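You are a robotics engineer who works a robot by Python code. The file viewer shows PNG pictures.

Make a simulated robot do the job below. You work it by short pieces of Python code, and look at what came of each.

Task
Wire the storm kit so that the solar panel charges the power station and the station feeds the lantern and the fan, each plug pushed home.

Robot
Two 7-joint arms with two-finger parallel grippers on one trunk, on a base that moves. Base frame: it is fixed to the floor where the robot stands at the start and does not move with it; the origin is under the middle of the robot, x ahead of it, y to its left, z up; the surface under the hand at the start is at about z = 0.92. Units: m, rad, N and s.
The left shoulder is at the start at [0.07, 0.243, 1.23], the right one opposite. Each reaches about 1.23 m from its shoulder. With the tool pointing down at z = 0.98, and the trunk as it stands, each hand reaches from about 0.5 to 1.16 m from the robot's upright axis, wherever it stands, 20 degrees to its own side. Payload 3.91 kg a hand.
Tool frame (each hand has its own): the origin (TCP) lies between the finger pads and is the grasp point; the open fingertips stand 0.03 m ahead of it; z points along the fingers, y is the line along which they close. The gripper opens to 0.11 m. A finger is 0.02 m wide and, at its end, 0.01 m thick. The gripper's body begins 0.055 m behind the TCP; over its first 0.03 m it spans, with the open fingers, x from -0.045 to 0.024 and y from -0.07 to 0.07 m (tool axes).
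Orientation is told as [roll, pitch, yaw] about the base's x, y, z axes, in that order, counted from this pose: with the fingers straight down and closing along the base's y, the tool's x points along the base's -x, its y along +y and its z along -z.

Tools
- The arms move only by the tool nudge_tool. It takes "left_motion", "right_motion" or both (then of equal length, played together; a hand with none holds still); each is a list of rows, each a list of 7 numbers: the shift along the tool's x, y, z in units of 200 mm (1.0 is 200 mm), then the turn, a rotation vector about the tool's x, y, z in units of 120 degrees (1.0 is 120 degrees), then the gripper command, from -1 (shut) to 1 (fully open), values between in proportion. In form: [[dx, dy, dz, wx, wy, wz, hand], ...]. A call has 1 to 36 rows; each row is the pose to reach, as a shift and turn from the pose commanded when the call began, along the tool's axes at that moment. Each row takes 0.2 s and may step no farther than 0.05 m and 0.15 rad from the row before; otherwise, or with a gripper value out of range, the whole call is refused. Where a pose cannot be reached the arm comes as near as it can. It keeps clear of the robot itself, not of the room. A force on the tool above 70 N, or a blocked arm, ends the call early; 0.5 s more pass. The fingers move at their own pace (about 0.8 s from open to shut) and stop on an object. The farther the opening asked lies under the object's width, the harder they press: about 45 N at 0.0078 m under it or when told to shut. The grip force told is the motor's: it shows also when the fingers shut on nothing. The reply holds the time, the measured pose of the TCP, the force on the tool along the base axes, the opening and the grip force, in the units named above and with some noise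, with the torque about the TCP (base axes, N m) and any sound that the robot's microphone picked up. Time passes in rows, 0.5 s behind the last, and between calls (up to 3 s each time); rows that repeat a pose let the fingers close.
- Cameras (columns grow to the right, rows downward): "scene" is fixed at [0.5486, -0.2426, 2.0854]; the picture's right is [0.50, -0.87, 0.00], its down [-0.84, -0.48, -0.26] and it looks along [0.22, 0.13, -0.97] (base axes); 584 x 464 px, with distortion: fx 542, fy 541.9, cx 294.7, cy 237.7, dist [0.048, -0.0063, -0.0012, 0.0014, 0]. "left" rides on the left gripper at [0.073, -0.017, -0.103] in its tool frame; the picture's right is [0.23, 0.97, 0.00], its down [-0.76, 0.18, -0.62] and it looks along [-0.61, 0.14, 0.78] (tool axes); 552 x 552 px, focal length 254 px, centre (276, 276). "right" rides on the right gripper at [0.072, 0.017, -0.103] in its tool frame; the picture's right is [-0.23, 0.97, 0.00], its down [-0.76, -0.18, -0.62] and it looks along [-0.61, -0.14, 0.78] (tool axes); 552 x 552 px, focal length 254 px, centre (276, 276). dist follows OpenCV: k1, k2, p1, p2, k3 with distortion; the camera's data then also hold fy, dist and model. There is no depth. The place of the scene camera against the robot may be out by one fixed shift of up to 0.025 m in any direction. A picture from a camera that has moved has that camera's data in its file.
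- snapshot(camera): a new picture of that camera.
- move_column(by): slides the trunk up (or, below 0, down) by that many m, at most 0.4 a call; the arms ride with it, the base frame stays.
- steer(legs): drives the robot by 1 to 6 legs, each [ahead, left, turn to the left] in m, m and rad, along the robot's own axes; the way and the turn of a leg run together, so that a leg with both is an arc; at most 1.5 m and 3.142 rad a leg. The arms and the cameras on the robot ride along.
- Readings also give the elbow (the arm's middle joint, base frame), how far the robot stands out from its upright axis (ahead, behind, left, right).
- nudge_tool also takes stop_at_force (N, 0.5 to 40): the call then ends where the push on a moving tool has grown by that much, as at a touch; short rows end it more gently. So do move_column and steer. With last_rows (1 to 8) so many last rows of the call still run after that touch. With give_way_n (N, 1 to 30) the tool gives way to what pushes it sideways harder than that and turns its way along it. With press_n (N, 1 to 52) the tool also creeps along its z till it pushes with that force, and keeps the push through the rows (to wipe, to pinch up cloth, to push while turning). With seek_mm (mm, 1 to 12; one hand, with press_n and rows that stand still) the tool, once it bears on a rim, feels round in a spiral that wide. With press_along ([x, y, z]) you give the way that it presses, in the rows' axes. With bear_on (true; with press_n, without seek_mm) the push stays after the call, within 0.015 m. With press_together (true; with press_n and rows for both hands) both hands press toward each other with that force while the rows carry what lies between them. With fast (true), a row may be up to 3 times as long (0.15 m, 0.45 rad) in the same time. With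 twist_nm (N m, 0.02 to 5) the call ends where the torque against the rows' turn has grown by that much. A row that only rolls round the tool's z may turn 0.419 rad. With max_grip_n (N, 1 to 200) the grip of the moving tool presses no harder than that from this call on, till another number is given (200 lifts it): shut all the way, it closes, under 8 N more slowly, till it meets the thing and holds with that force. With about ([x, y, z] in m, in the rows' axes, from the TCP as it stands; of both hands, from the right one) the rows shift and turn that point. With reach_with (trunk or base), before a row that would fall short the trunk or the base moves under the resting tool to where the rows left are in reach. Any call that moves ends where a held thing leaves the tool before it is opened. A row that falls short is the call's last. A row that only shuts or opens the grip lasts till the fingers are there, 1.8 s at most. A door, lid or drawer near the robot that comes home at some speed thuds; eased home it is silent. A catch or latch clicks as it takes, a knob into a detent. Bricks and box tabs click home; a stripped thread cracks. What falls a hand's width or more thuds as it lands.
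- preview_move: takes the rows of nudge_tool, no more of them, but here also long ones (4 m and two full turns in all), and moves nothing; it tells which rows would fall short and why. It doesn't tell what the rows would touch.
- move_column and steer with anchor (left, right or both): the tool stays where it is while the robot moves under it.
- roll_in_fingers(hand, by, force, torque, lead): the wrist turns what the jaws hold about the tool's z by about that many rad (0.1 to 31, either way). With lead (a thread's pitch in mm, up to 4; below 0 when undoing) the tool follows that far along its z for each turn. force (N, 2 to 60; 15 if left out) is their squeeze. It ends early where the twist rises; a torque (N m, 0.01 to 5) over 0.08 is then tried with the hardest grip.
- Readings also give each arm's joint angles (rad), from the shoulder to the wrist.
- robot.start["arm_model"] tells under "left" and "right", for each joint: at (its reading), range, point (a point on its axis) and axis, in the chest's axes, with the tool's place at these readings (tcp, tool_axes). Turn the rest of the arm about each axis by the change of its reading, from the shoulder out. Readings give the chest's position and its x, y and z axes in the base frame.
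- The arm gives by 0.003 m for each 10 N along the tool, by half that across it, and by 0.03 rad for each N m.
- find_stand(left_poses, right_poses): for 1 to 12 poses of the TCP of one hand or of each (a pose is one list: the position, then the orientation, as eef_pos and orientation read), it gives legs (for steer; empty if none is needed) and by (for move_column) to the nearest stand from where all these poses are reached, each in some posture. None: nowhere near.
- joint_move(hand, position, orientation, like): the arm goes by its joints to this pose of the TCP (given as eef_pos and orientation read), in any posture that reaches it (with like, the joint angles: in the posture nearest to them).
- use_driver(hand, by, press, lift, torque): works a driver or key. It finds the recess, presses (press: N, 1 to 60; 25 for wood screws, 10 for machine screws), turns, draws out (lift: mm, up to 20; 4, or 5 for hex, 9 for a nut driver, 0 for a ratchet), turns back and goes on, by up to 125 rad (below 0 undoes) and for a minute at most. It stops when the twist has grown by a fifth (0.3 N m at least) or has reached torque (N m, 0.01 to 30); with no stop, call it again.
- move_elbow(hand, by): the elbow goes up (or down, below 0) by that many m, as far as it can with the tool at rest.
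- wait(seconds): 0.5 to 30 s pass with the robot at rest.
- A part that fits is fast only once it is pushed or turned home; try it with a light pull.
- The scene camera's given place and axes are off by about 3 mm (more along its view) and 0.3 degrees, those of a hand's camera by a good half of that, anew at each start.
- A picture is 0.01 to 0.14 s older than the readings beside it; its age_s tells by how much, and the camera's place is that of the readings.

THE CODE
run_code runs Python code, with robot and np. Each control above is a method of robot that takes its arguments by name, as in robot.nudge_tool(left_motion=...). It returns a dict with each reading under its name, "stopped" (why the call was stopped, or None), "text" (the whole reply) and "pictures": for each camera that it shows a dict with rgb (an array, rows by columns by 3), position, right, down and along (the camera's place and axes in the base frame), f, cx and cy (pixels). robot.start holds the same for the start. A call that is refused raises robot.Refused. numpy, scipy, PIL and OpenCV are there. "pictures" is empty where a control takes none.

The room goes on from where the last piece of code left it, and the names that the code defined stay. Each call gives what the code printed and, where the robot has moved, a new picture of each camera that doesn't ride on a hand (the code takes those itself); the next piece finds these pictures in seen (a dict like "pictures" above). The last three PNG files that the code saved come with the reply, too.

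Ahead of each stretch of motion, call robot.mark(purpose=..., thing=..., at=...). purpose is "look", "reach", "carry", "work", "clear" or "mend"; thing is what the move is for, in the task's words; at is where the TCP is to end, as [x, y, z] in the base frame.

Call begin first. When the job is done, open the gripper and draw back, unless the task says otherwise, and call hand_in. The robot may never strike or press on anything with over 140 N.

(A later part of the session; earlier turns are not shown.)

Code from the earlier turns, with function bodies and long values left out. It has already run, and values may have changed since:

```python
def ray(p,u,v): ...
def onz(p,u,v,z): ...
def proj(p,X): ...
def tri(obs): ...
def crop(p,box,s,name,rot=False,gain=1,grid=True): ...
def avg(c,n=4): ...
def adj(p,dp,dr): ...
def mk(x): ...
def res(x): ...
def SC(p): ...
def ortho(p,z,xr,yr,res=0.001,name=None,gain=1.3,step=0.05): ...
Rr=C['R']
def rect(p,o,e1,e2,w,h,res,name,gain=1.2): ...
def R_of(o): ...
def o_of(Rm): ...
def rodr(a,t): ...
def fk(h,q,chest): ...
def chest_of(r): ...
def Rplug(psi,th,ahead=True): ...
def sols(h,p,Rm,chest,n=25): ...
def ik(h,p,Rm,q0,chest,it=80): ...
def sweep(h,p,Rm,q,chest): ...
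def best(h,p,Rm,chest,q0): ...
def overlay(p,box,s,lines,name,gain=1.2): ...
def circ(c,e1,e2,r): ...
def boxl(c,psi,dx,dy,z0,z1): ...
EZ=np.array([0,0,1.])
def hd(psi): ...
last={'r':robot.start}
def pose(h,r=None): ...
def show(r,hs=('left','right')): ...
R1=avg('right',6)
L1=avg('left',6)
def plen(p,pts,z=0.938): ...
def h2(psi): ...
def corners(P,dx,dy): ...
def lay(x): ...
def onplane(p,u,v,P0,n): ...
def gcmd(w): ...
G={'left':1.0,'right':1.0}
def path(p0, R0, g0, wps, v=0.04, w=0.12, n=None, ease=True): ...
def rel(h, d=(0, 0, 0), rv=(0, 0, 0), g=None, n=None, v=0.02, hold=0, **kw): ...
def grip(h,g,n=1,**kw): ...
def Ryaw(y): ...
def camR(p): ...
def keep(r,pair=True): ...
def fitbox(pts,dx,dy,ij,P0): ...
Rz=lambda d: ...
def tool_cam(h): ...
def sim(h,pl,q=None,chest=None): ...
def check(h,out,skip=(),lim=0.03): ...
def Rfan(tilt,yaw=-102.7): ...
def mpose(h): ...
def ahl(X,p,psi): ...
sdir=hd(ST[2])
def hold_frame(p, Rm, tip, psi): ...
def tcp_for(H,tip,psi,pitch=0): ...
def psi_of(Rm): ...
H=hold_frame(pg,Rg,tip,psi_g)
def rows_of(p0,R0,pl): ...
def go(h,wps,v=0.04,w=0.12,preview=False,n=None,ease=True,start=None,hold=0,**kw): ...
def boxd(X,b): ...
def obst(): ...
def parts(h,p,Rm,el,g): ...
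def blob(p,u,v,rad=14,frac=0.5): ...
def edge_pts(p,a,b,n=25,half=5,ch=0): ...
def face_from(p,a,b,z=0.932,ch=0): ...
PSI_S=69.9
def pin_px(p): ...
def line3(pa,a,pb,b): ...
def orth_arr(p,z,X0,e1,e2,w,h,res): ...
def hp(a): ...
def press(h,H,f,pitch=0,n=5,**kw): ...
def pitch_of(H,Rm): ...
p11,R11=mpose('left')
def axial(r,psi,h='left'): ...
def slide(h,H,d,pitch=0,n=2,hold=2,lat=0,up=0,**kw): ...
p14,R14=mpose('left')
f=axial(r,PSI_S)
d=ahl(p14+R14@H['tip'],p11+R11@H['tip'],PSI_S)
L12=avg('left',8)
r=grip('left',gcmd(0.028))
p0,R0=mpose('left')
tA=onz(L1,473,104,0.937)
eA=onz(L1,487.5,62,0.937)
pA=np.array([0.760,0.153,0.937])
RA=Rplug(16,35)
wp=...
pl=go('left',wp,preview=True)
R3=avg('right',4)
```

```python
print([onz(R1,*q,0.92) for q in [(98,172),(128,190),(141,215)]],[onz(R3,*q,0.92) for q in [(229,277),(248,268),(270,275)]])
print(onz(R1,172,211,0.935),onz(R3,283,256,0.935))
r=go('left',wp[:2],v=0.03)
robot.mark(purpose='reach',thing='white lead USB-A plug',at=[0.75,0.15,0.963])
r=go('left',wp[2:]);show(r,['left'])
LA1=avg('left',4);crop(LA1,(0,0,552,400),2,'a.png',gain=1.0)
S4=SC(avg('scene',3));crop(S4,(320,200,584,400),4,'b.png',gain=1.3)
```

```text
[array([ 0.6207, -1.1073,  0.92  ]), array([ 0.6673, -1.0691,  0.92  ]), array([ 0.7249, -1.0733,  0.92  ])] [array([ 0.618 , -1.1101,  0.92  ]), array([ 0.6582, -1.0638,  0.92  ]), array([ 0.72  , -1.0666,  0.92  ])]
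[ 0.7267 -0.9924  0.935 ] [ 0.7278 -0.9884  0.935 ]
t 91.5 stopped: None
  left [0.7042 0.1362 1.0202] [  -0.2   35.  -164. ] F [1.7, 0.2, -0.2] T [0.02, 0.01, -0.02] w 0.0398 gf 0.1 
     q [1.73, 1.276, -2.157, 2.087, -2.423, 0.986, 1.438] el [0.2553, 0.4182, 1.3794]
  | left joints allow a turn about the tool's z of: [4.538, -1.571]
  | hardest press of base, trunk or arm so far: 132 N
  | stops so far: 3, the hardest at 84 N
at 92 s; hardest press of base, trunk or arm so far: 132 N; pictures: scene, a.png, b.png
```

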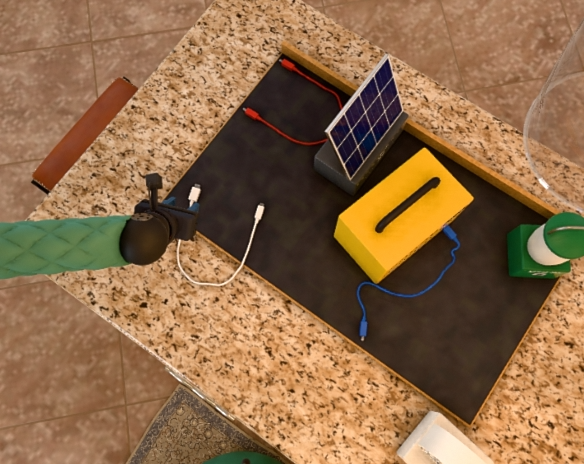

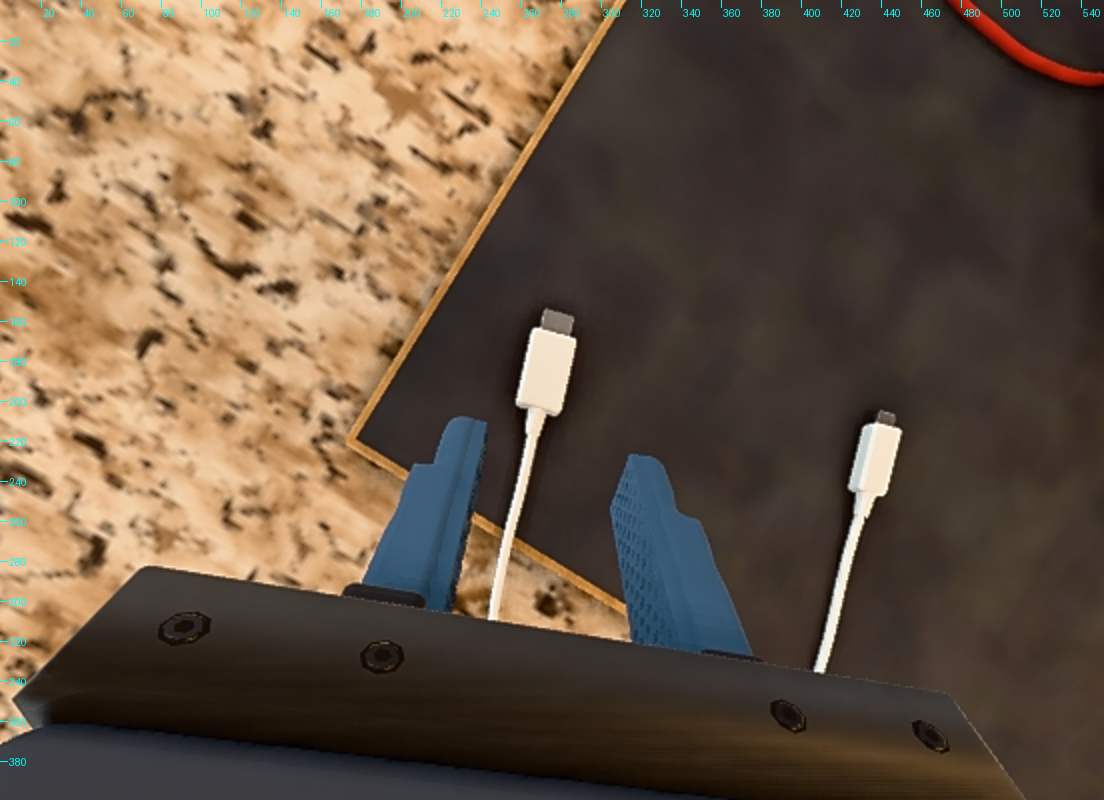

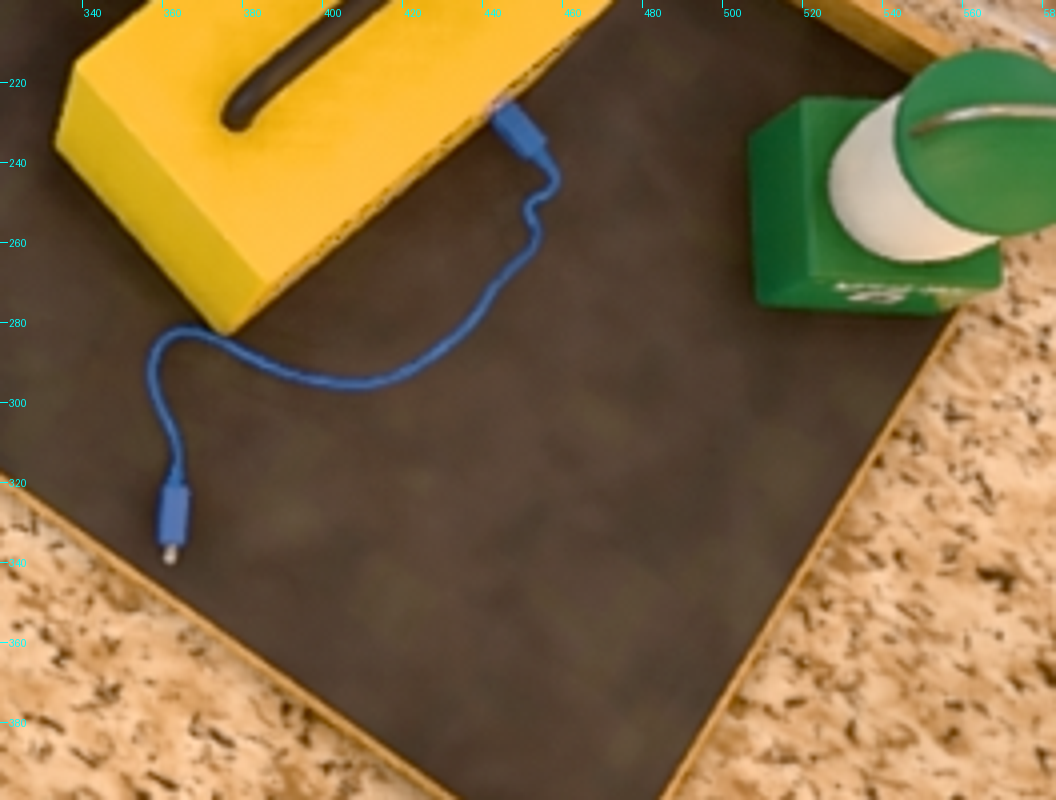

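```python
crop(LA1,(240,140,310,230),12,'a.png',gain=0.7);crop(LA1,(410,195,470,270),12,'b.png',gain=0.7)
```

```text
at 92 s; hardest press of base, trunk or arm so far: 132 N; pictures: a.png, b.png
```

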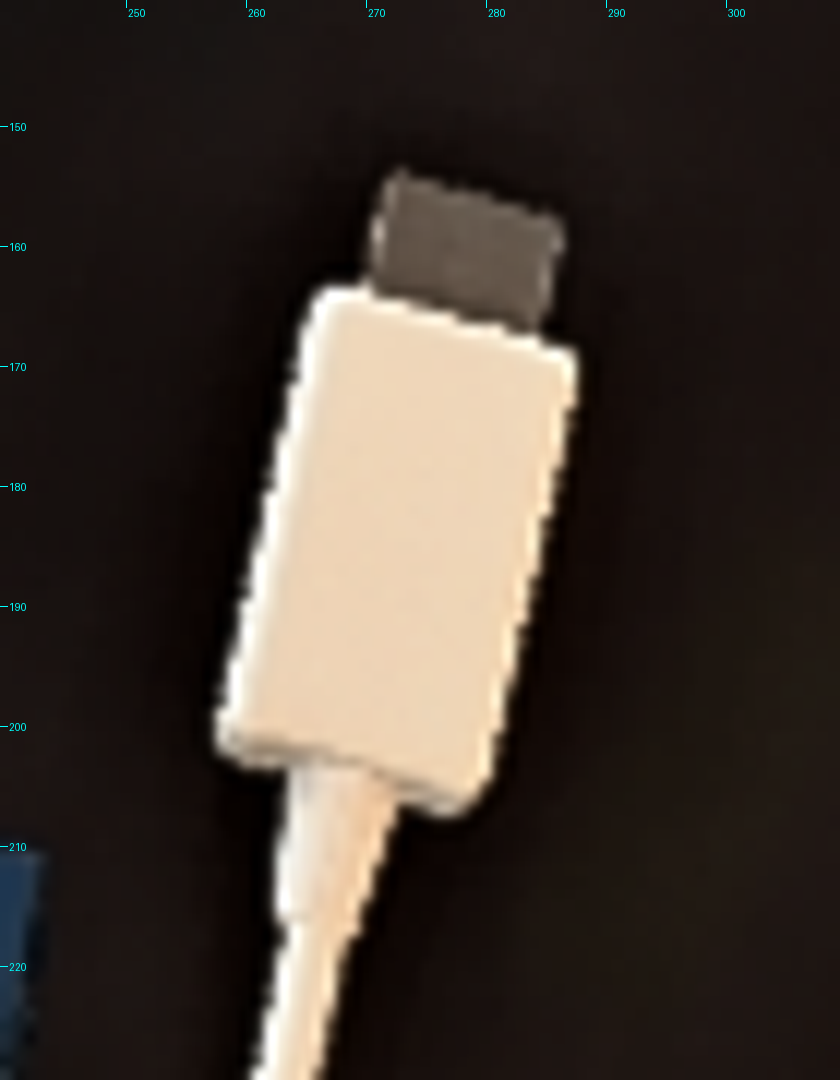

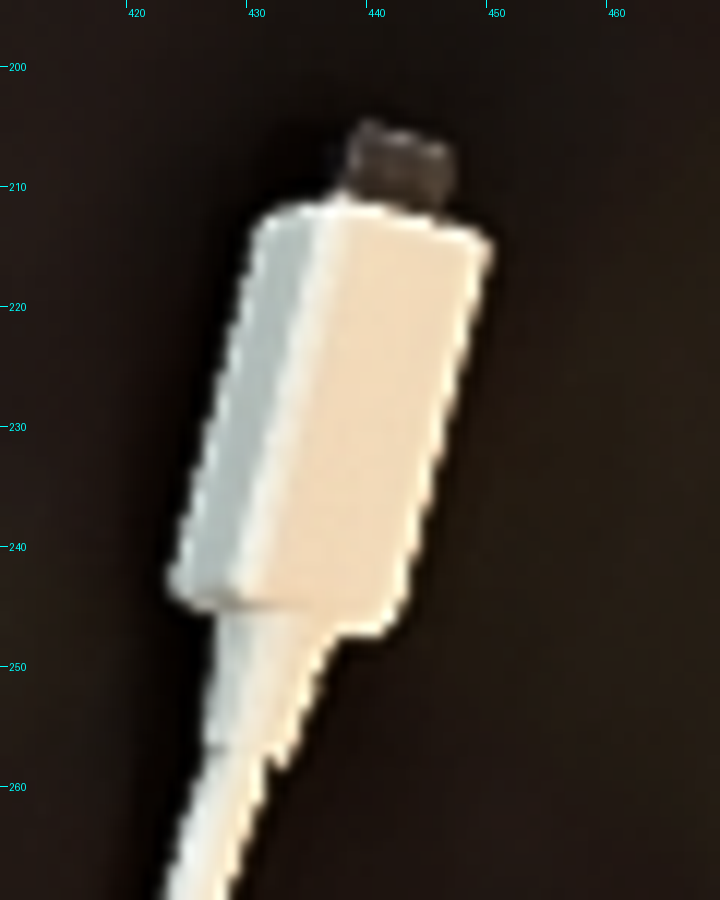

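```python
zt=0.942
cs=np.array([onz(LA1,*q,zt) for q in [(266,163),(287.7,168.5),(258.5,200),(280,206)]]);print(cs)
sh=np.array([onz(LA1,*q,0.939) for q in [(272,153.7),(286.5,157.3)]]);print(sh,np.linalg.norm(sh[0]-sh[1]))
fr=(cs[0]+cs[1])/2;re=(cs[2]+cs[3])/2;psiA=np.degrees(np.arctan2(*(fr-re)[1::-1]));print(psiA,np.linalg.norm(fr-re),np.linalg.norm(cs[0]-cs[1]),(sh.mean(0)-fr)@hd(psiA))
# thickness of the C plug from its side face
top=[onz(LA1,*q,zt) for q in [(436.5,212),(428.5,244)]];bot=[onz(LA1,*q,0.932) for q in [(430.5,213),(423.3,243)]];print(np.array(top)-np.array(bot))
RA=Rplug(psiA,35);gA=fr-0.0295*hd(psiA);gA[2]=0.9635
r=go('left',[(gA+[0,0,0.018]-0.006*hd(psiA),RA,gcmd(0.034)),(gA+[0,0,0.0035],None,None)],v=0.02);show(r,['left'])
LA2=avg('left',4);crop(LA2,(220,180,340,310),8,'a.png',gain=0.8);print(mpose('left')[0],gA)
```

```text
[[0.7727 0.1681 0.942 ]
 [0.7774 0.1512 0.942 ]
 [0.7445 0.1605 0.942 ]
 [0.7485 0.1434 0.942 ]]
[[0.7825 0.1674 0.939 ]
 [0.7858 0.156  0.939 ]] 0.011885471141591584
15.082961133724831 0.029568181298490093 0.01757370049384272 0.00934919550092882
[[-0.0018  0.0016  0.01  ]
 [-0.0024  0.0017  0.01  ]]
t 93.2 stopped: None
  left [0.748  0.1541 0.9665] [  -0.3   35.1 -165.3] F [0.0, 0.2, -0.5] T [0.0, -0.03, 0.02] w 0.035 gf 0.0 
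     q [1.644, 1.199, -2.155, 1.937, -2.454, 0.869, 1.442] el [0.2939, 0.4032, 1.3691]
  | left joints allow a turn about the tool's z of: [4.538, -1.745]
  | hardest press of base, trunk or arm so far: 132 N
  | stops so far: 3, the hardest at 84 N
[0.7484 0.1539 0.9679] [0.7465 0.152  0.9635]
at 93 s; hardest press of base, trunk or arm so far: 132 N; pictures: scene, a.png
```

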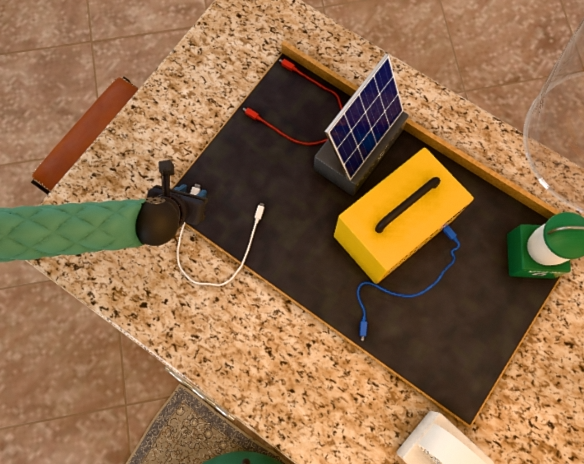

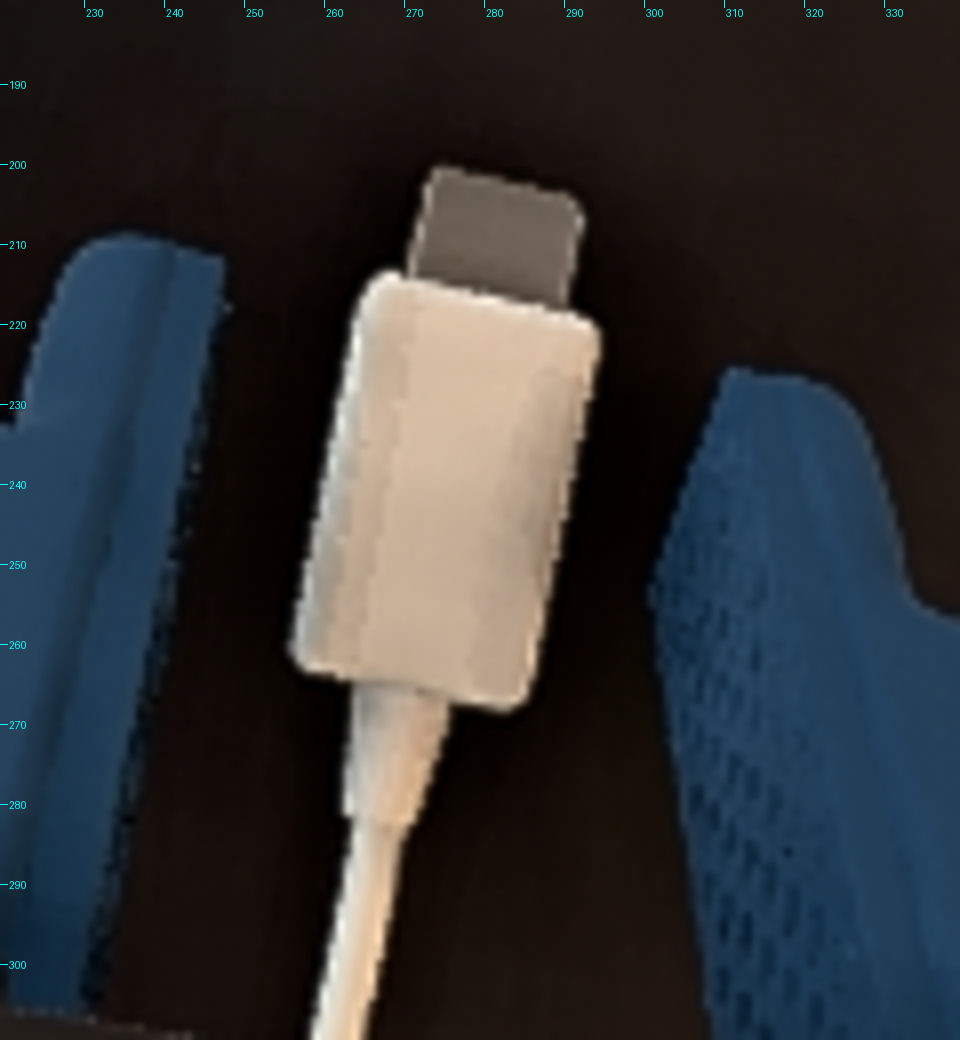

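```python
def down_and_grip(h,p0,R0,d,psi_turn=0):
    r=go(h,[(p0+d+[0,0,-0.003],Rz(psi_turn)@R0,None),(np.r_[(p0+d)[:2],0.9598],None,None)],start=(p0,R0),n=5,ease=False,stop_at_force=3)
    print(r['stopped'],r[h+'_force'],mpose(h)[0])
    r=grip(h,-1);show(r,[h]);return r
p0,R0=mpose('left')
fr2=onz(LA2,280.5,216.5,zt);o=ahl(fr2,p0,psi_of(R0));print(o,psi_of(R0))
r=down_and_grip('left',p0,R0,(o[0]-0.029)*hd(psiA)+o[1]*hd(psiA+90))
pg,Rg=mpose('left');print(pg)
LA3=avg('left',4);crop(LA3,(220,180,340,310),8,'a.png',gain=0.8)
```

```text
[ 0.028  -0.001  -0.0259] 14.87878609810872
stopped in row 5 (left hand): the force on the tool changed by as much as was asked; the commanded pose now lies on the row's line, as far along as the tool got [-0.2, -0.5, 0.1] [0.7468 0.1521 0.9623]
t 95.5 stopped: None
  left [0.7477 0.1509 0.9633] [  -0.2   35.  -165.4] F [-1.1, -0.5, 2.2] T [-0.01, -0.01, -0.01] w 0.0169 gf 44.1 
     q [1.632, 1.196, -2.15, 1.936, -2.463, 0.867, 1.449] el [0.2969, 0.4035, 1.3658]
  | left joints allow a turn about the tool's z of: [4.538, -1.745]
  | hardest press of base, trunk or arm so far: 132 N
  | stops so far: 3, the hardest at 84 N
[0.7464 0.1513 0.9627]
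at 96 s; hardest press of base, trunk or arm so far: 132 N; pictures: scene, a.png
```

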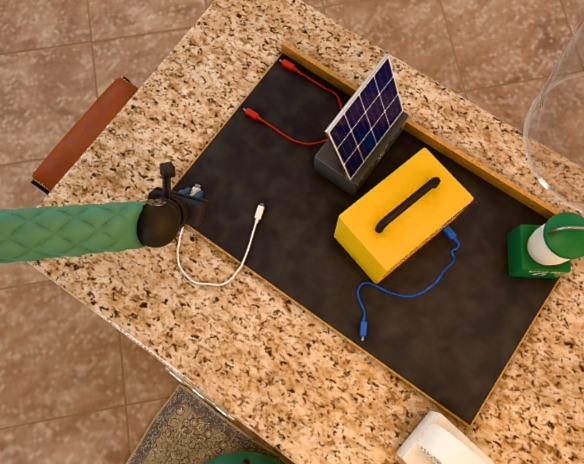

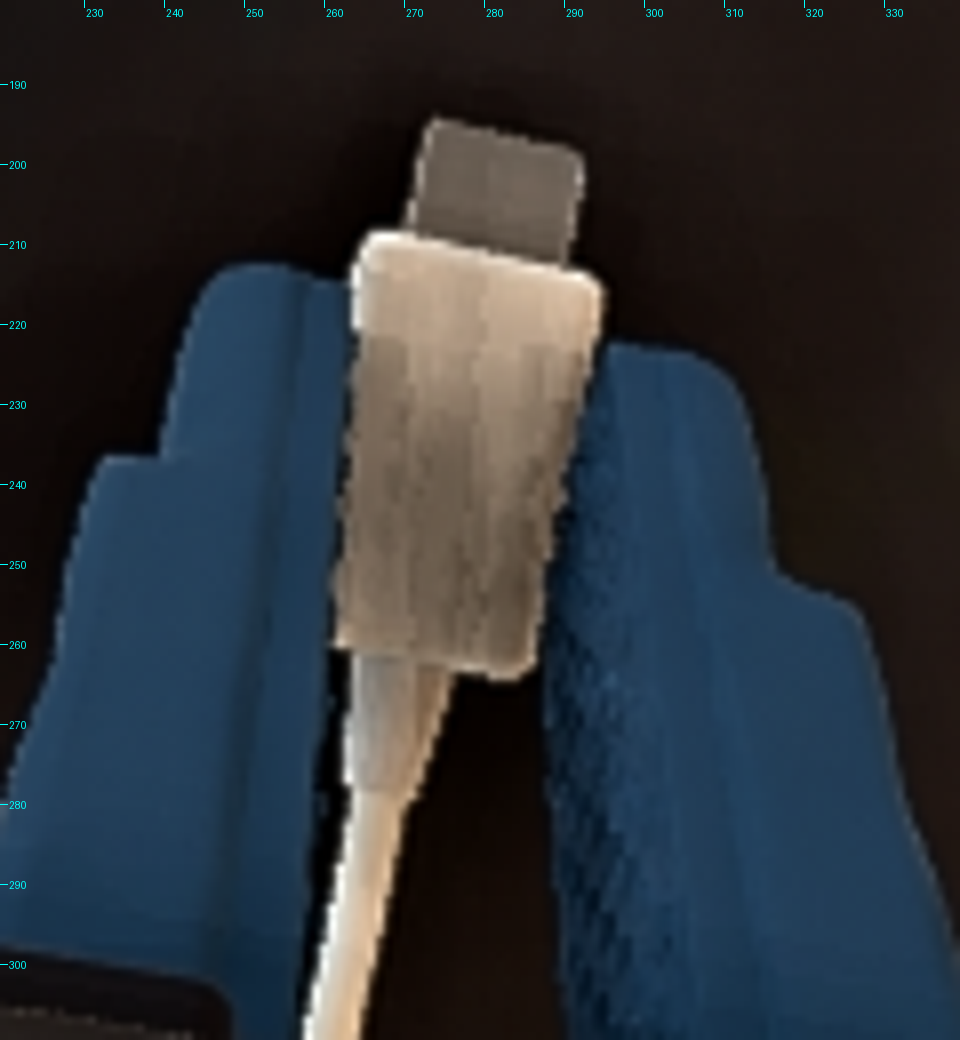

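```python
psi_g=psi_of(Rg);tip=onz(LA3,283,196.2,0.9393);tip[2]=0.937;print(ahl(tip,pg,psi_g))
HA=hold_frame(pg,Rg,tip,psi_g)
ZP=0.9686
port2=np.array([0.8903,-0.3225,ZP])
robot.mark(purpose='carry',thing='white lead USB-A plug to the power station USB OUT',at=[float(x) for x in tcp_for(HA,port2,PSI_S)[0]])
ws=[tcp_for(HA,tip+[-0.005,-0.003,0.035],17),tcp_for(HA,(0.74,0.06,1.06),25),tcp_for(HA,(0.72,-0.17,1.11),42),tcp_for(HA,(0.775,-0.355,1.10),60),tcp_for(HA,port2-0.045*hd(PSI_S)+[0,0,0.065],PSI_S),tcp_for(HA,port2-0.028*hd(PSI_S)+[0,0,0.012],PSI_S),tcp_for(HA,port2-0.022*hd(PSI_S),PSI_S)]
wp=[(*w,None) for w in ws]
pl=go('left',wp,v=0.03,preview=True);check('left',sim('left',pl),lim=0.035)
r=go('left',wp,v=0.03);show(r,['left'])
LA4=avg('left',6);crop(LA4,(0,0,552,400),2,'a.png',gain=1.2);crop(LA4,(240,130,330,250),9,'b.png',gain=1.4)
```

```text
[ 0.0393  0.0001 -0.0257]
29 rows; every row is in reach
rows 29 max ik err 0.0002 end q [ 1.48  0.1  -1.88  1.25 -1.97  1.69  2.42] elbow [ 0.61 -0.07  1.31] close: {('fing', 'mat'): (np.float64(0.015), 0)}
t 102.5 stopped: None
  left [ 0.8709 -0.3798  0.9928] [   0.2   35.1 -110.2] F [0.6, -0.1, 0.7] T [-0.06, 0.0, -0.03] w 0.0169 gf 45.2 
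     q [1.517, 0.12, -1.923, 1.299, -1.937, 1.67, 2.456] el [0.61, -0.0618, 1.3288]
  | left joints allow a turn about the tool's z of: [5.411, -0.873]
  | hardest press of base, trunk or arm so far: 132 N
  | stops so far: 3, the hardest at 84 N
at 103 s; hardest press of base, trunk or arm so far: 132 N; pictures: scene, a.png, b.png
```

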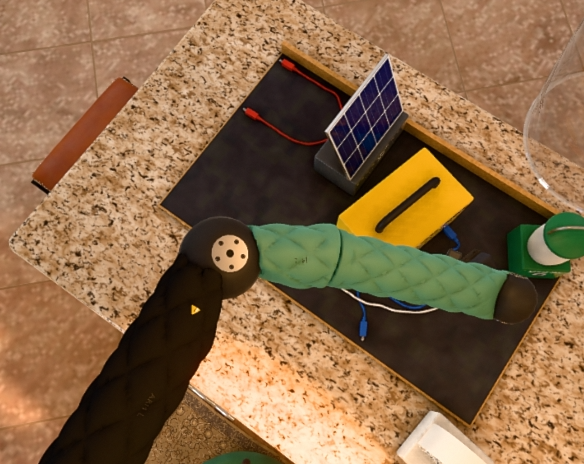

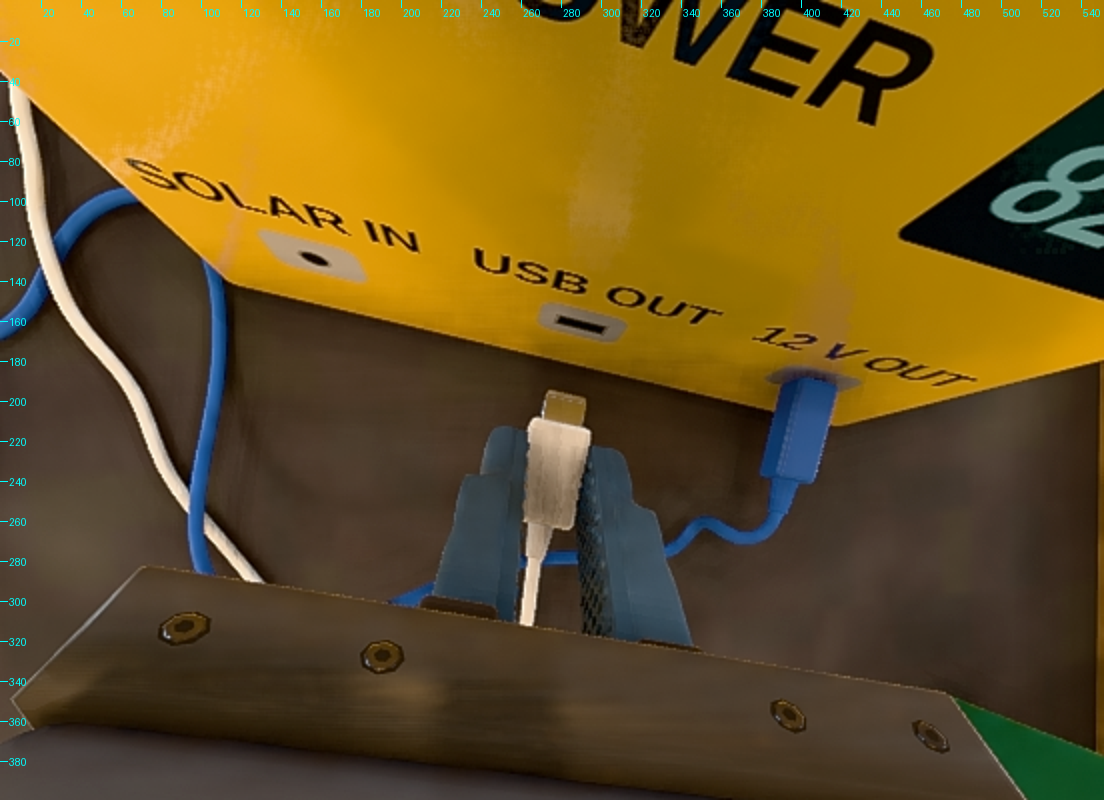

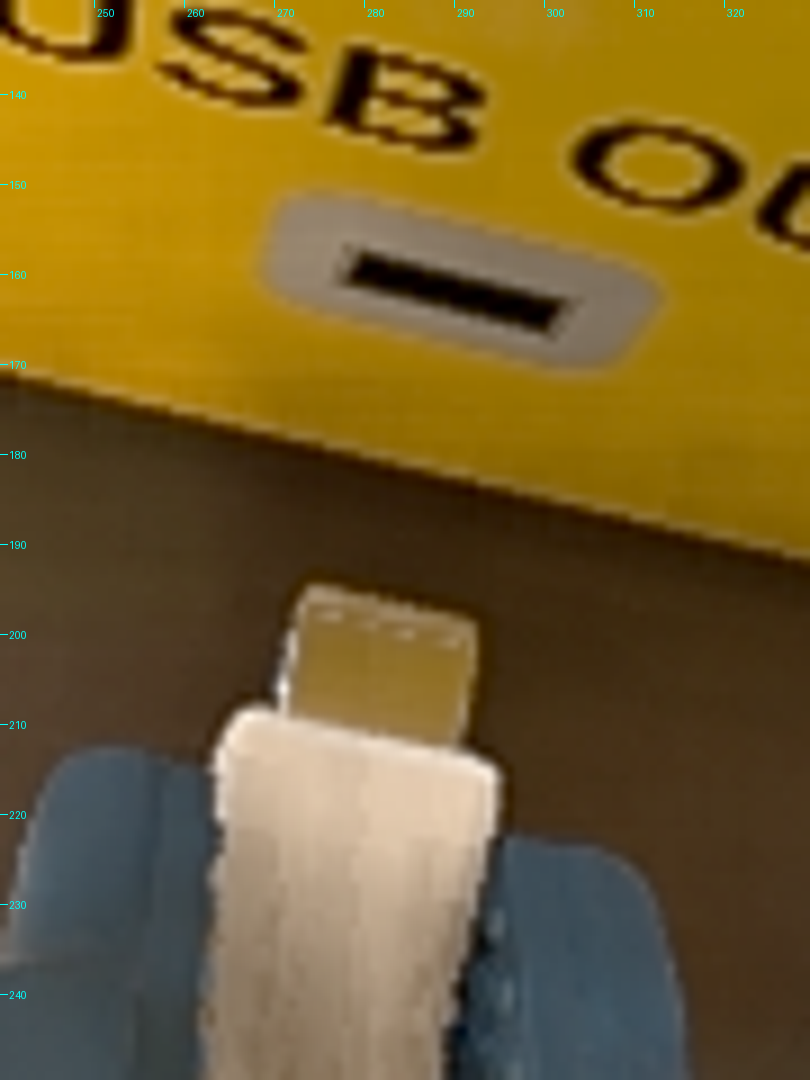

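```python
u=blob(LA4,290,162,18)[:2];pp,Rp=mpose('left');tipw=pp+Rp@HA['tip']
t2=onz(LA4,282.8,196.3,tipw[2]+0.0023);print('slip',ahl(t2,tipw,PSI_S))
hole=onz(LA4,*u,ZP);off=ahl(hole,tipw,PSI_S);print(u,hole,off,psi_of(Rp),pitch_of(HA,Rp),Rp[2,1])
c,d,e=face_from(LA4,(130,145),(360,199));print(np.degrees(np.arctan2(d[1],d[0]))%180-90,e,onplane(LA4,*u,c,np.array([d[1],-d[0],0])))
robot.mark(purpose='work',thing='white lead USB-A plug into the power station USB OUT',at=[float(x) for x in pp+(hole-tipw)+0.01*hd(PSI_S)])
lat=off[1]*hd(PSI_S+90)+off[2]*EZ
r=go('left',[(pp+lat+(off[0]-0.004)*hd(PSI_S),None,None)],start=(pp,Rp),v=0.008,ease=False)
pq,Rq=mpose('left');LA5=avg('left',6)
u=blob(LA5,*proj(LA5,hole)[0],16)[:2];print(u,ahl(onz(LA5,*u,ZP),pq+Rq@HA['tip'],PSI_S));crop(LA5,(250,165,320,235),14,'b.png',gain=1.6)
```

```text
slip [-0.0001  0.0001  0.0023]
(np.float64(290.31632059800666), np.float64(162.08014950166114)) [ 0.8941 -0.3231  0.9686] [ 0.0204 -0.0007  0.0015] 69.78056682712457 0.020976496839515964 0.003045551168962361
70.00399296524782 0.00013331458134984223 [ 0.8942 -0.323   0.9682]
(np.float64(283.72352356482435), np.float64(192.7451660696536)) [ 0.0031 -0.0005 -0.0012]
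at 104 s; hardest press of base, trunk or arm so far: 132 N; pictures: scene, b.png
```

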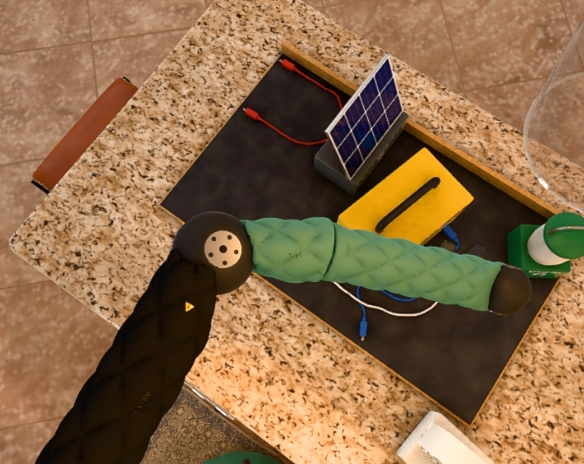

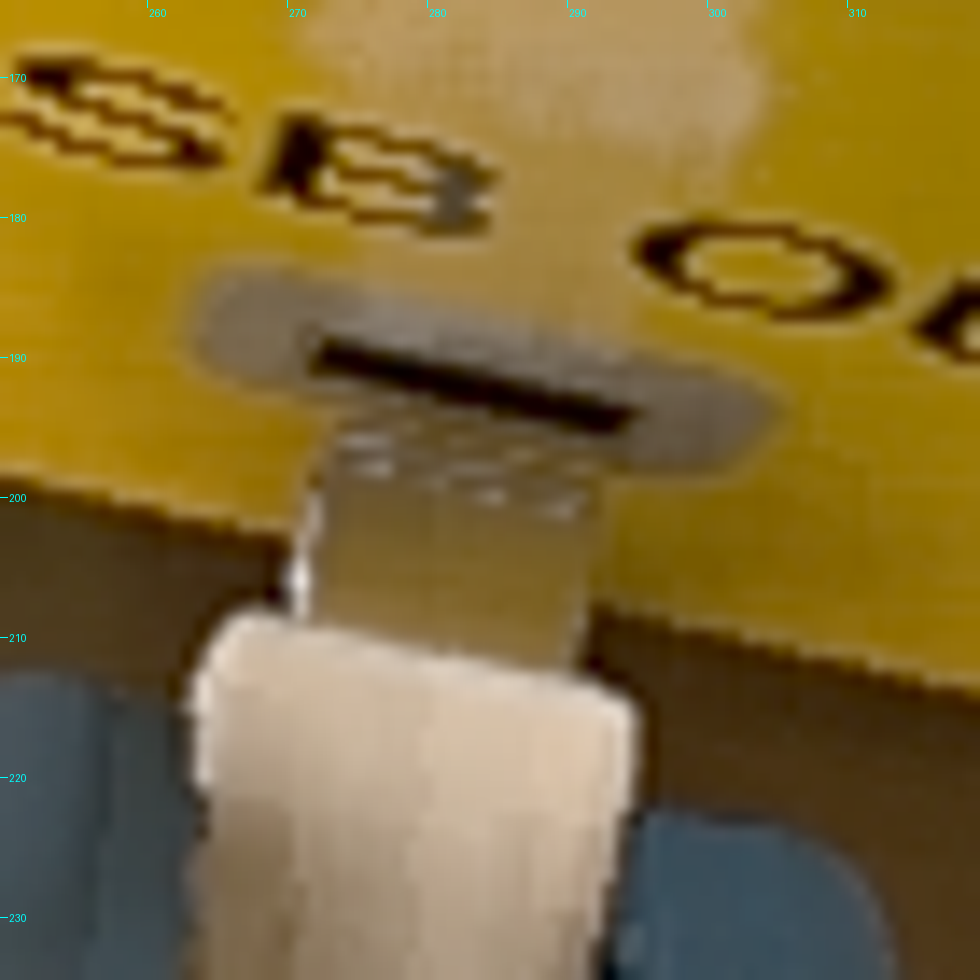

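```python
def adv(h,H,d,lat=0,up=0,step=0.002,f=5,**kw):
    n=max(2,int(np.ceil(abs(d)/step)));rows=[]
    for i in range(n):
        dv=H['R']@np.array([d*(i+1)/n,lat,up]);rows.append([*[float(x) for x in dv/0.2],0,0,0,G[h]])
    return keep(robot.nudge_tool(**{h+'_motion':rows},stop_at_force=f,**kw))
def state(H,ref,psi,h='left'):
    p,Rm=mpose(h);print('stop:',str(last['r']['stopped'])[:70],'| F',axial(last['r'],psi,h),'| tip-ref',ahl(p+Rm@H['tip'],ref,psi),'| psi %.1f pitch %.1f'%(psi_of(Rm),pitch_of(H,Rm)),[l for l in last['r']['text'].split('\n') if 'heard' in l or 'went' in l or 'leant' in l])
r=adv('left',HA,0.016,lat=-0.0004,up=-0.0006,f=6);state(HA,hole,PSI_S)
LA6=avg('left',6);crop(LA6,(250,175,320,235),14,'b.png',gain=1.6)
```

```text
stop: stopped in row 5 (left hand): the force on the tool changed by as much | F [0.4947 0.394  3.7   ] | tip-ref [0.0003 0.0001 0.0025] | psi 70.1 pitch 0.2 []
at 105 s; hardest press of base, trunk or arm so far: 132 N; pictures: scene, b.png
```

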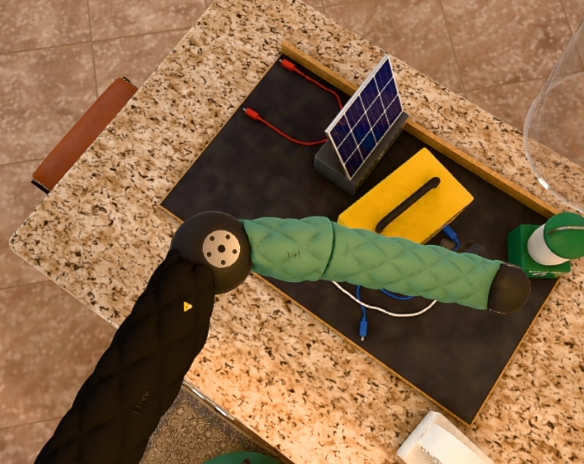

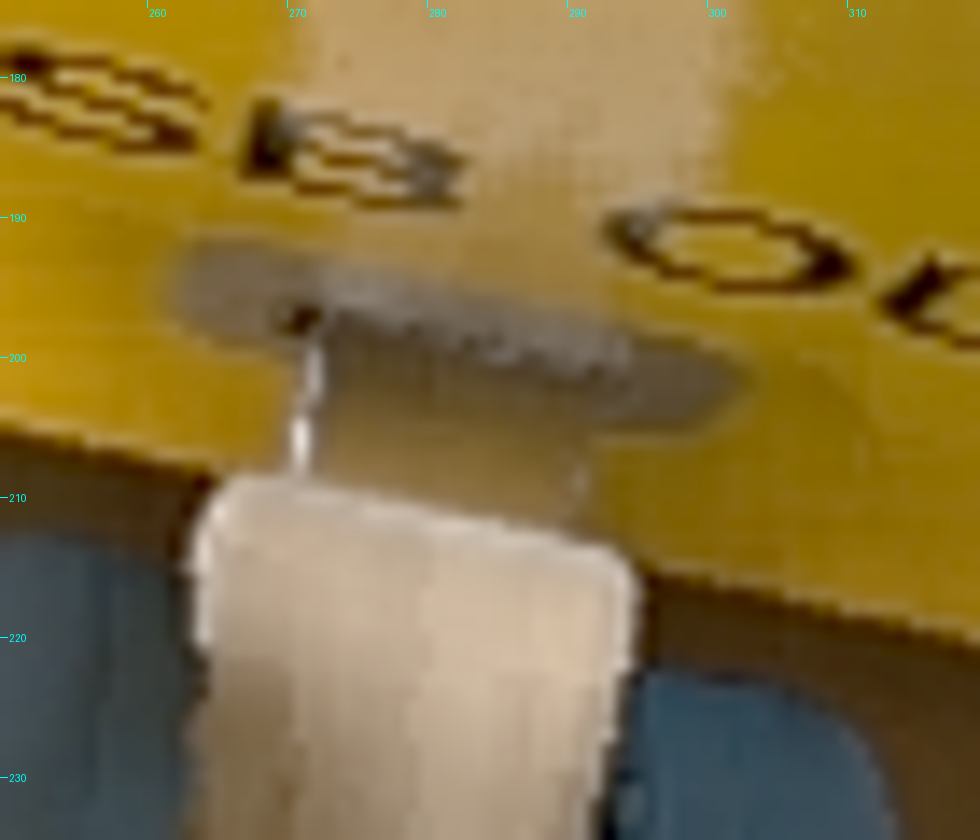

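```python
r=adv('left',HA,0.014,lat=0.0005,up=0.0013,f=10);state(HA,hole,PSI_S)
LA6=avg('left',6);crop(LA6,(250,175,320,235),14,'b.png',gain=1.6)
```

```text
stop: stopped in row 5 (left hand): the force on the tool changed by as much | F [-3.4243 -0.8272  1.8   ] | tip-ref [0.003  0.0015 0.0034] | psi 69.9 pitch -0.5 []
at 107 s; hardest press of base, trunk or arm so far: 132 N; pictures: scene, b.png
```

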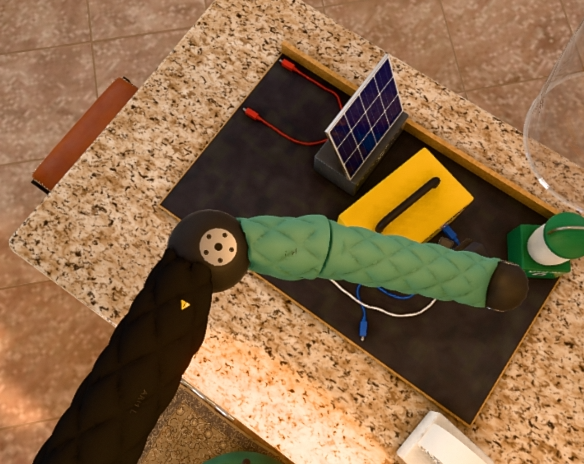

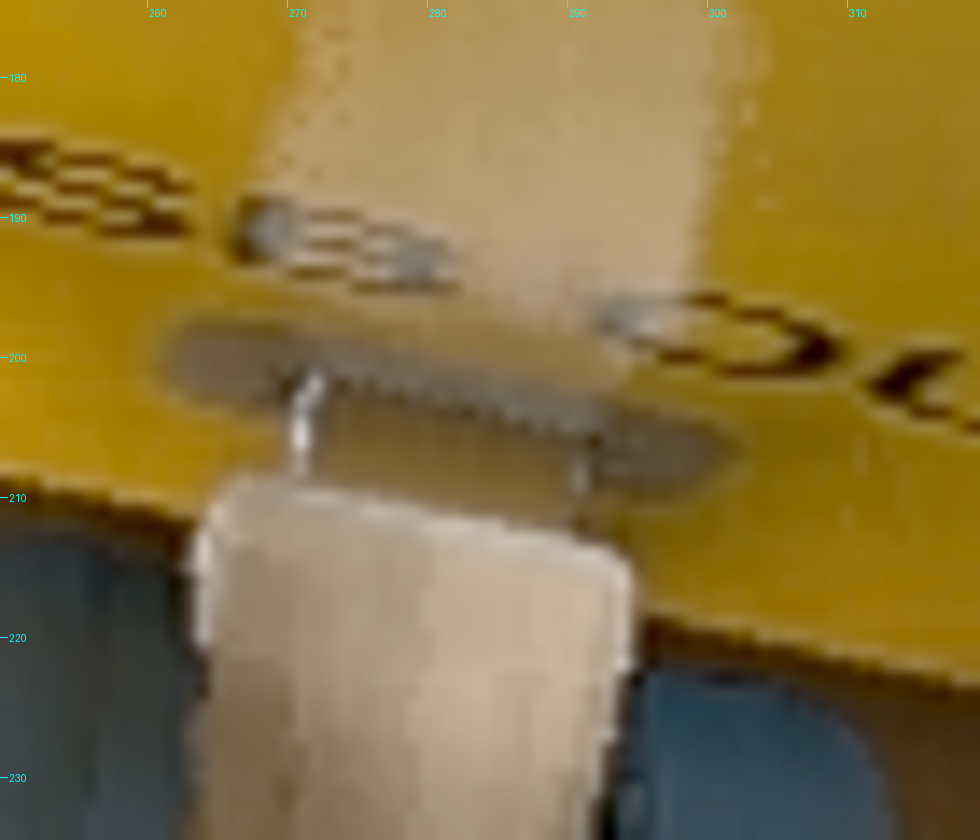

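```python
r=press('left',HA,16,pitch=1.0,n=4);state(HA,hole,PSI_S)
LA7=avg('left',6);crop(LA7,(250,175,320,235),14,'b.png',gain=1.6)
```

```text
stop: None | F [-8.8598  0.0588  2.7   ] | tip-ref [0.0067 0.0023 0.003 ] | psi 70.0 pitch 0.7 ['heard: snap']
at 108 s; hardest press of base, trunk or arm so far: 132 N; pictures: scene, b.png
```

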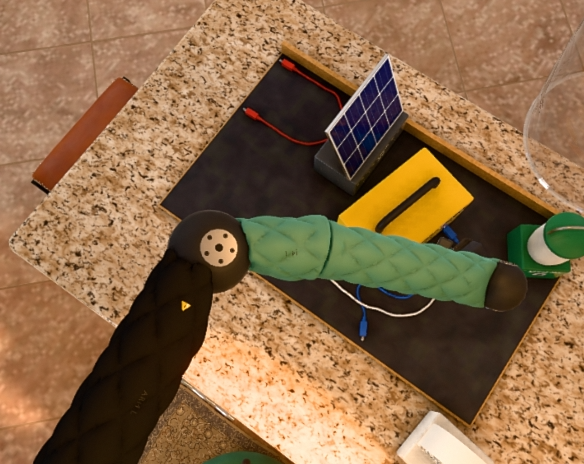

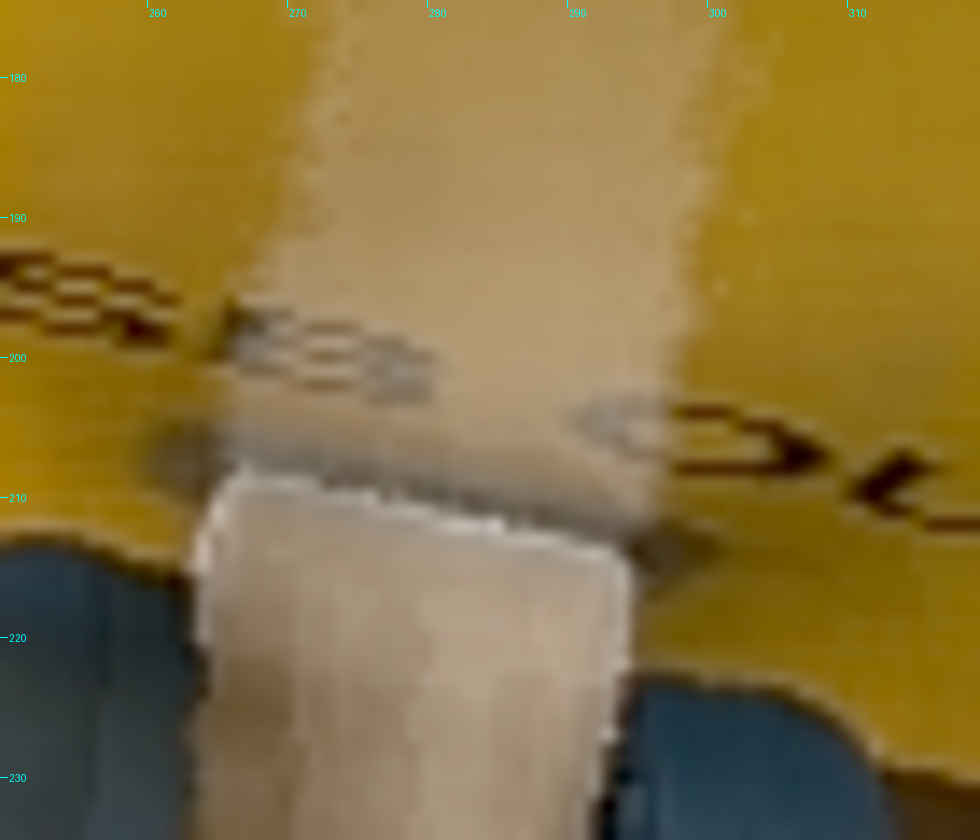

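```python
def pull_test(H,ref,psi,h='left',want=4.0):
    f=axial(last['r'],psi,h)
    r=slide(h,H,(f[0]-want)/2200,up=float(np.clip(f[2]/3000,-0.001,0.001)),lat=float(np.clip(f[1]/3000,-0.001,0.001)),pitch=-0.4,n=2,hold=2);state(H,ref,psi,h);return r
r=pull_test(HA,hole,PSI_S)
LA8=avg('left',6);crop(LA8,(250,175,320,235),14,'b.png',gain=1.6)
```

```text
stop: None | F [4.0129 1.2556 2.4   ] | tip-ref [0.0059 0.0012 0.004 ] | psi 70.1 pitch 1.2 []
at 109 s; hardest press of base, trunk or arm so far: 132 N; pictures: scene, b.png
```

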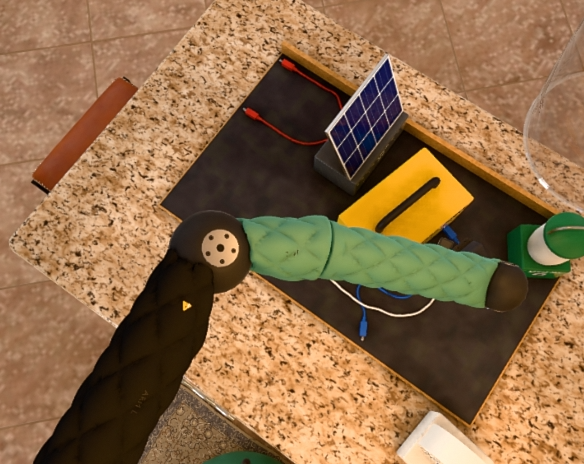

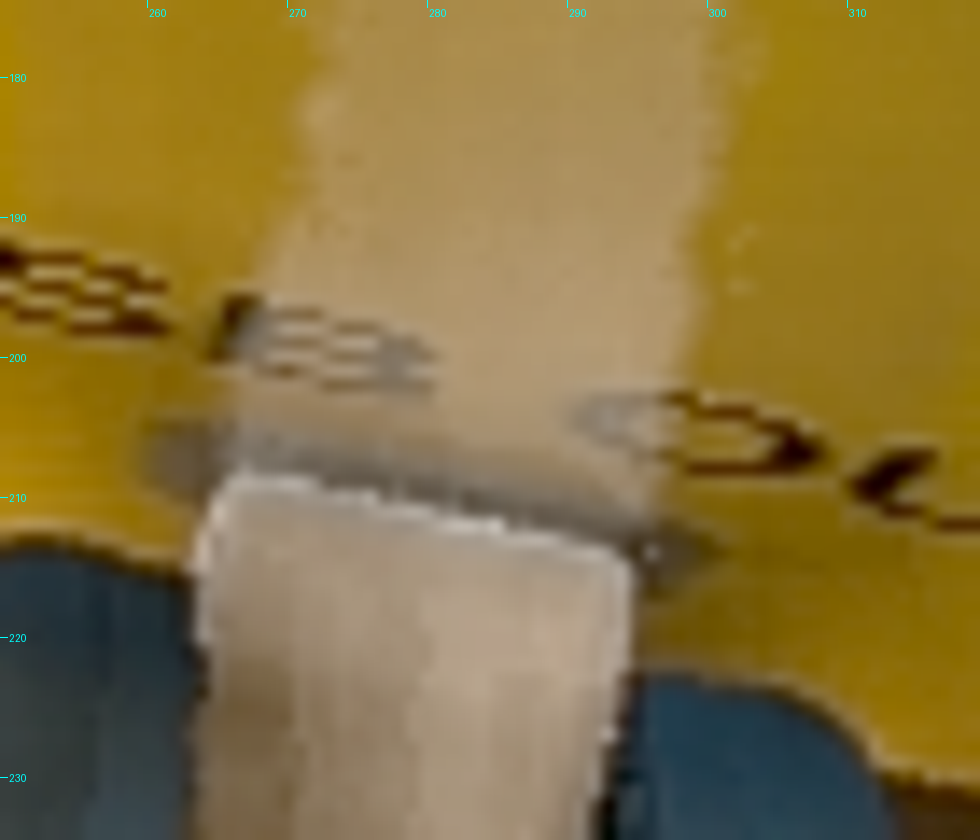

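```python
print(mpose('left')[0])
robot.mark(purpose='clear',thing='white lead USB-A plug',at=[0.80,-0.36,1.12])
r=grip('left',gcmd(0.033))
p0,R0=mpose('left')
wp=[(p0+[0,0,0.035]-0.012*hd(70),None,None),(p0+[0,0,0.10]-0.025*hd(70)-0.05*sdir,None,None),((0.735,-0.22,1.13),Rplug(80,35),None)]
pl=go('left',wp,preview=True);check('left',sim('left',pl),lim=0.03)
r=go('left',wp,v=0.035);show(r,['left'])
LC0=avg('left',4);crop(LC0,(0,0,552,400),2,'a.png',gain=1.1)
S5=SC(avg('scene',3));crop(S5,(200,160,520,380),4,'b.png',gain=1.3)
```

```text
[ 0.8815 -0.3546  0.9975]
9 rows; every row is in reach
rows 9 max ik err 0.0002 end q [ 1.7   0.49 -1.88  1.84 -1.78  1.86  2.72] elbow [0.56 0.13 1.42] close: {('fing', 'station'): (np.float64(0.015), 0)}
t 112.7 stopped: None
  left [ 0.7365 -0.2201  1.1265] [   0.    34.4 -100.1] F [0.1, 0.9, -0.2] T [0.01, 0.01, 0.0] w 0.0326 gf 0.0 
     q [1.798, 0.463, -1.998, 1.859, -1.7, 1.758, 2.749] el [0.5594, 0.1235, 1.4645]
  | left joints allow a turn about the tool's z of: [5.76, -0.175]
  | hardest press of base, trunk or arm so far: 132 N
  | stops so far: 3, the hardest at 84 N
at 113 s; hardest press of base, trunk or arm so far: 132 N; pictures: scene, a.png, b.png
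```

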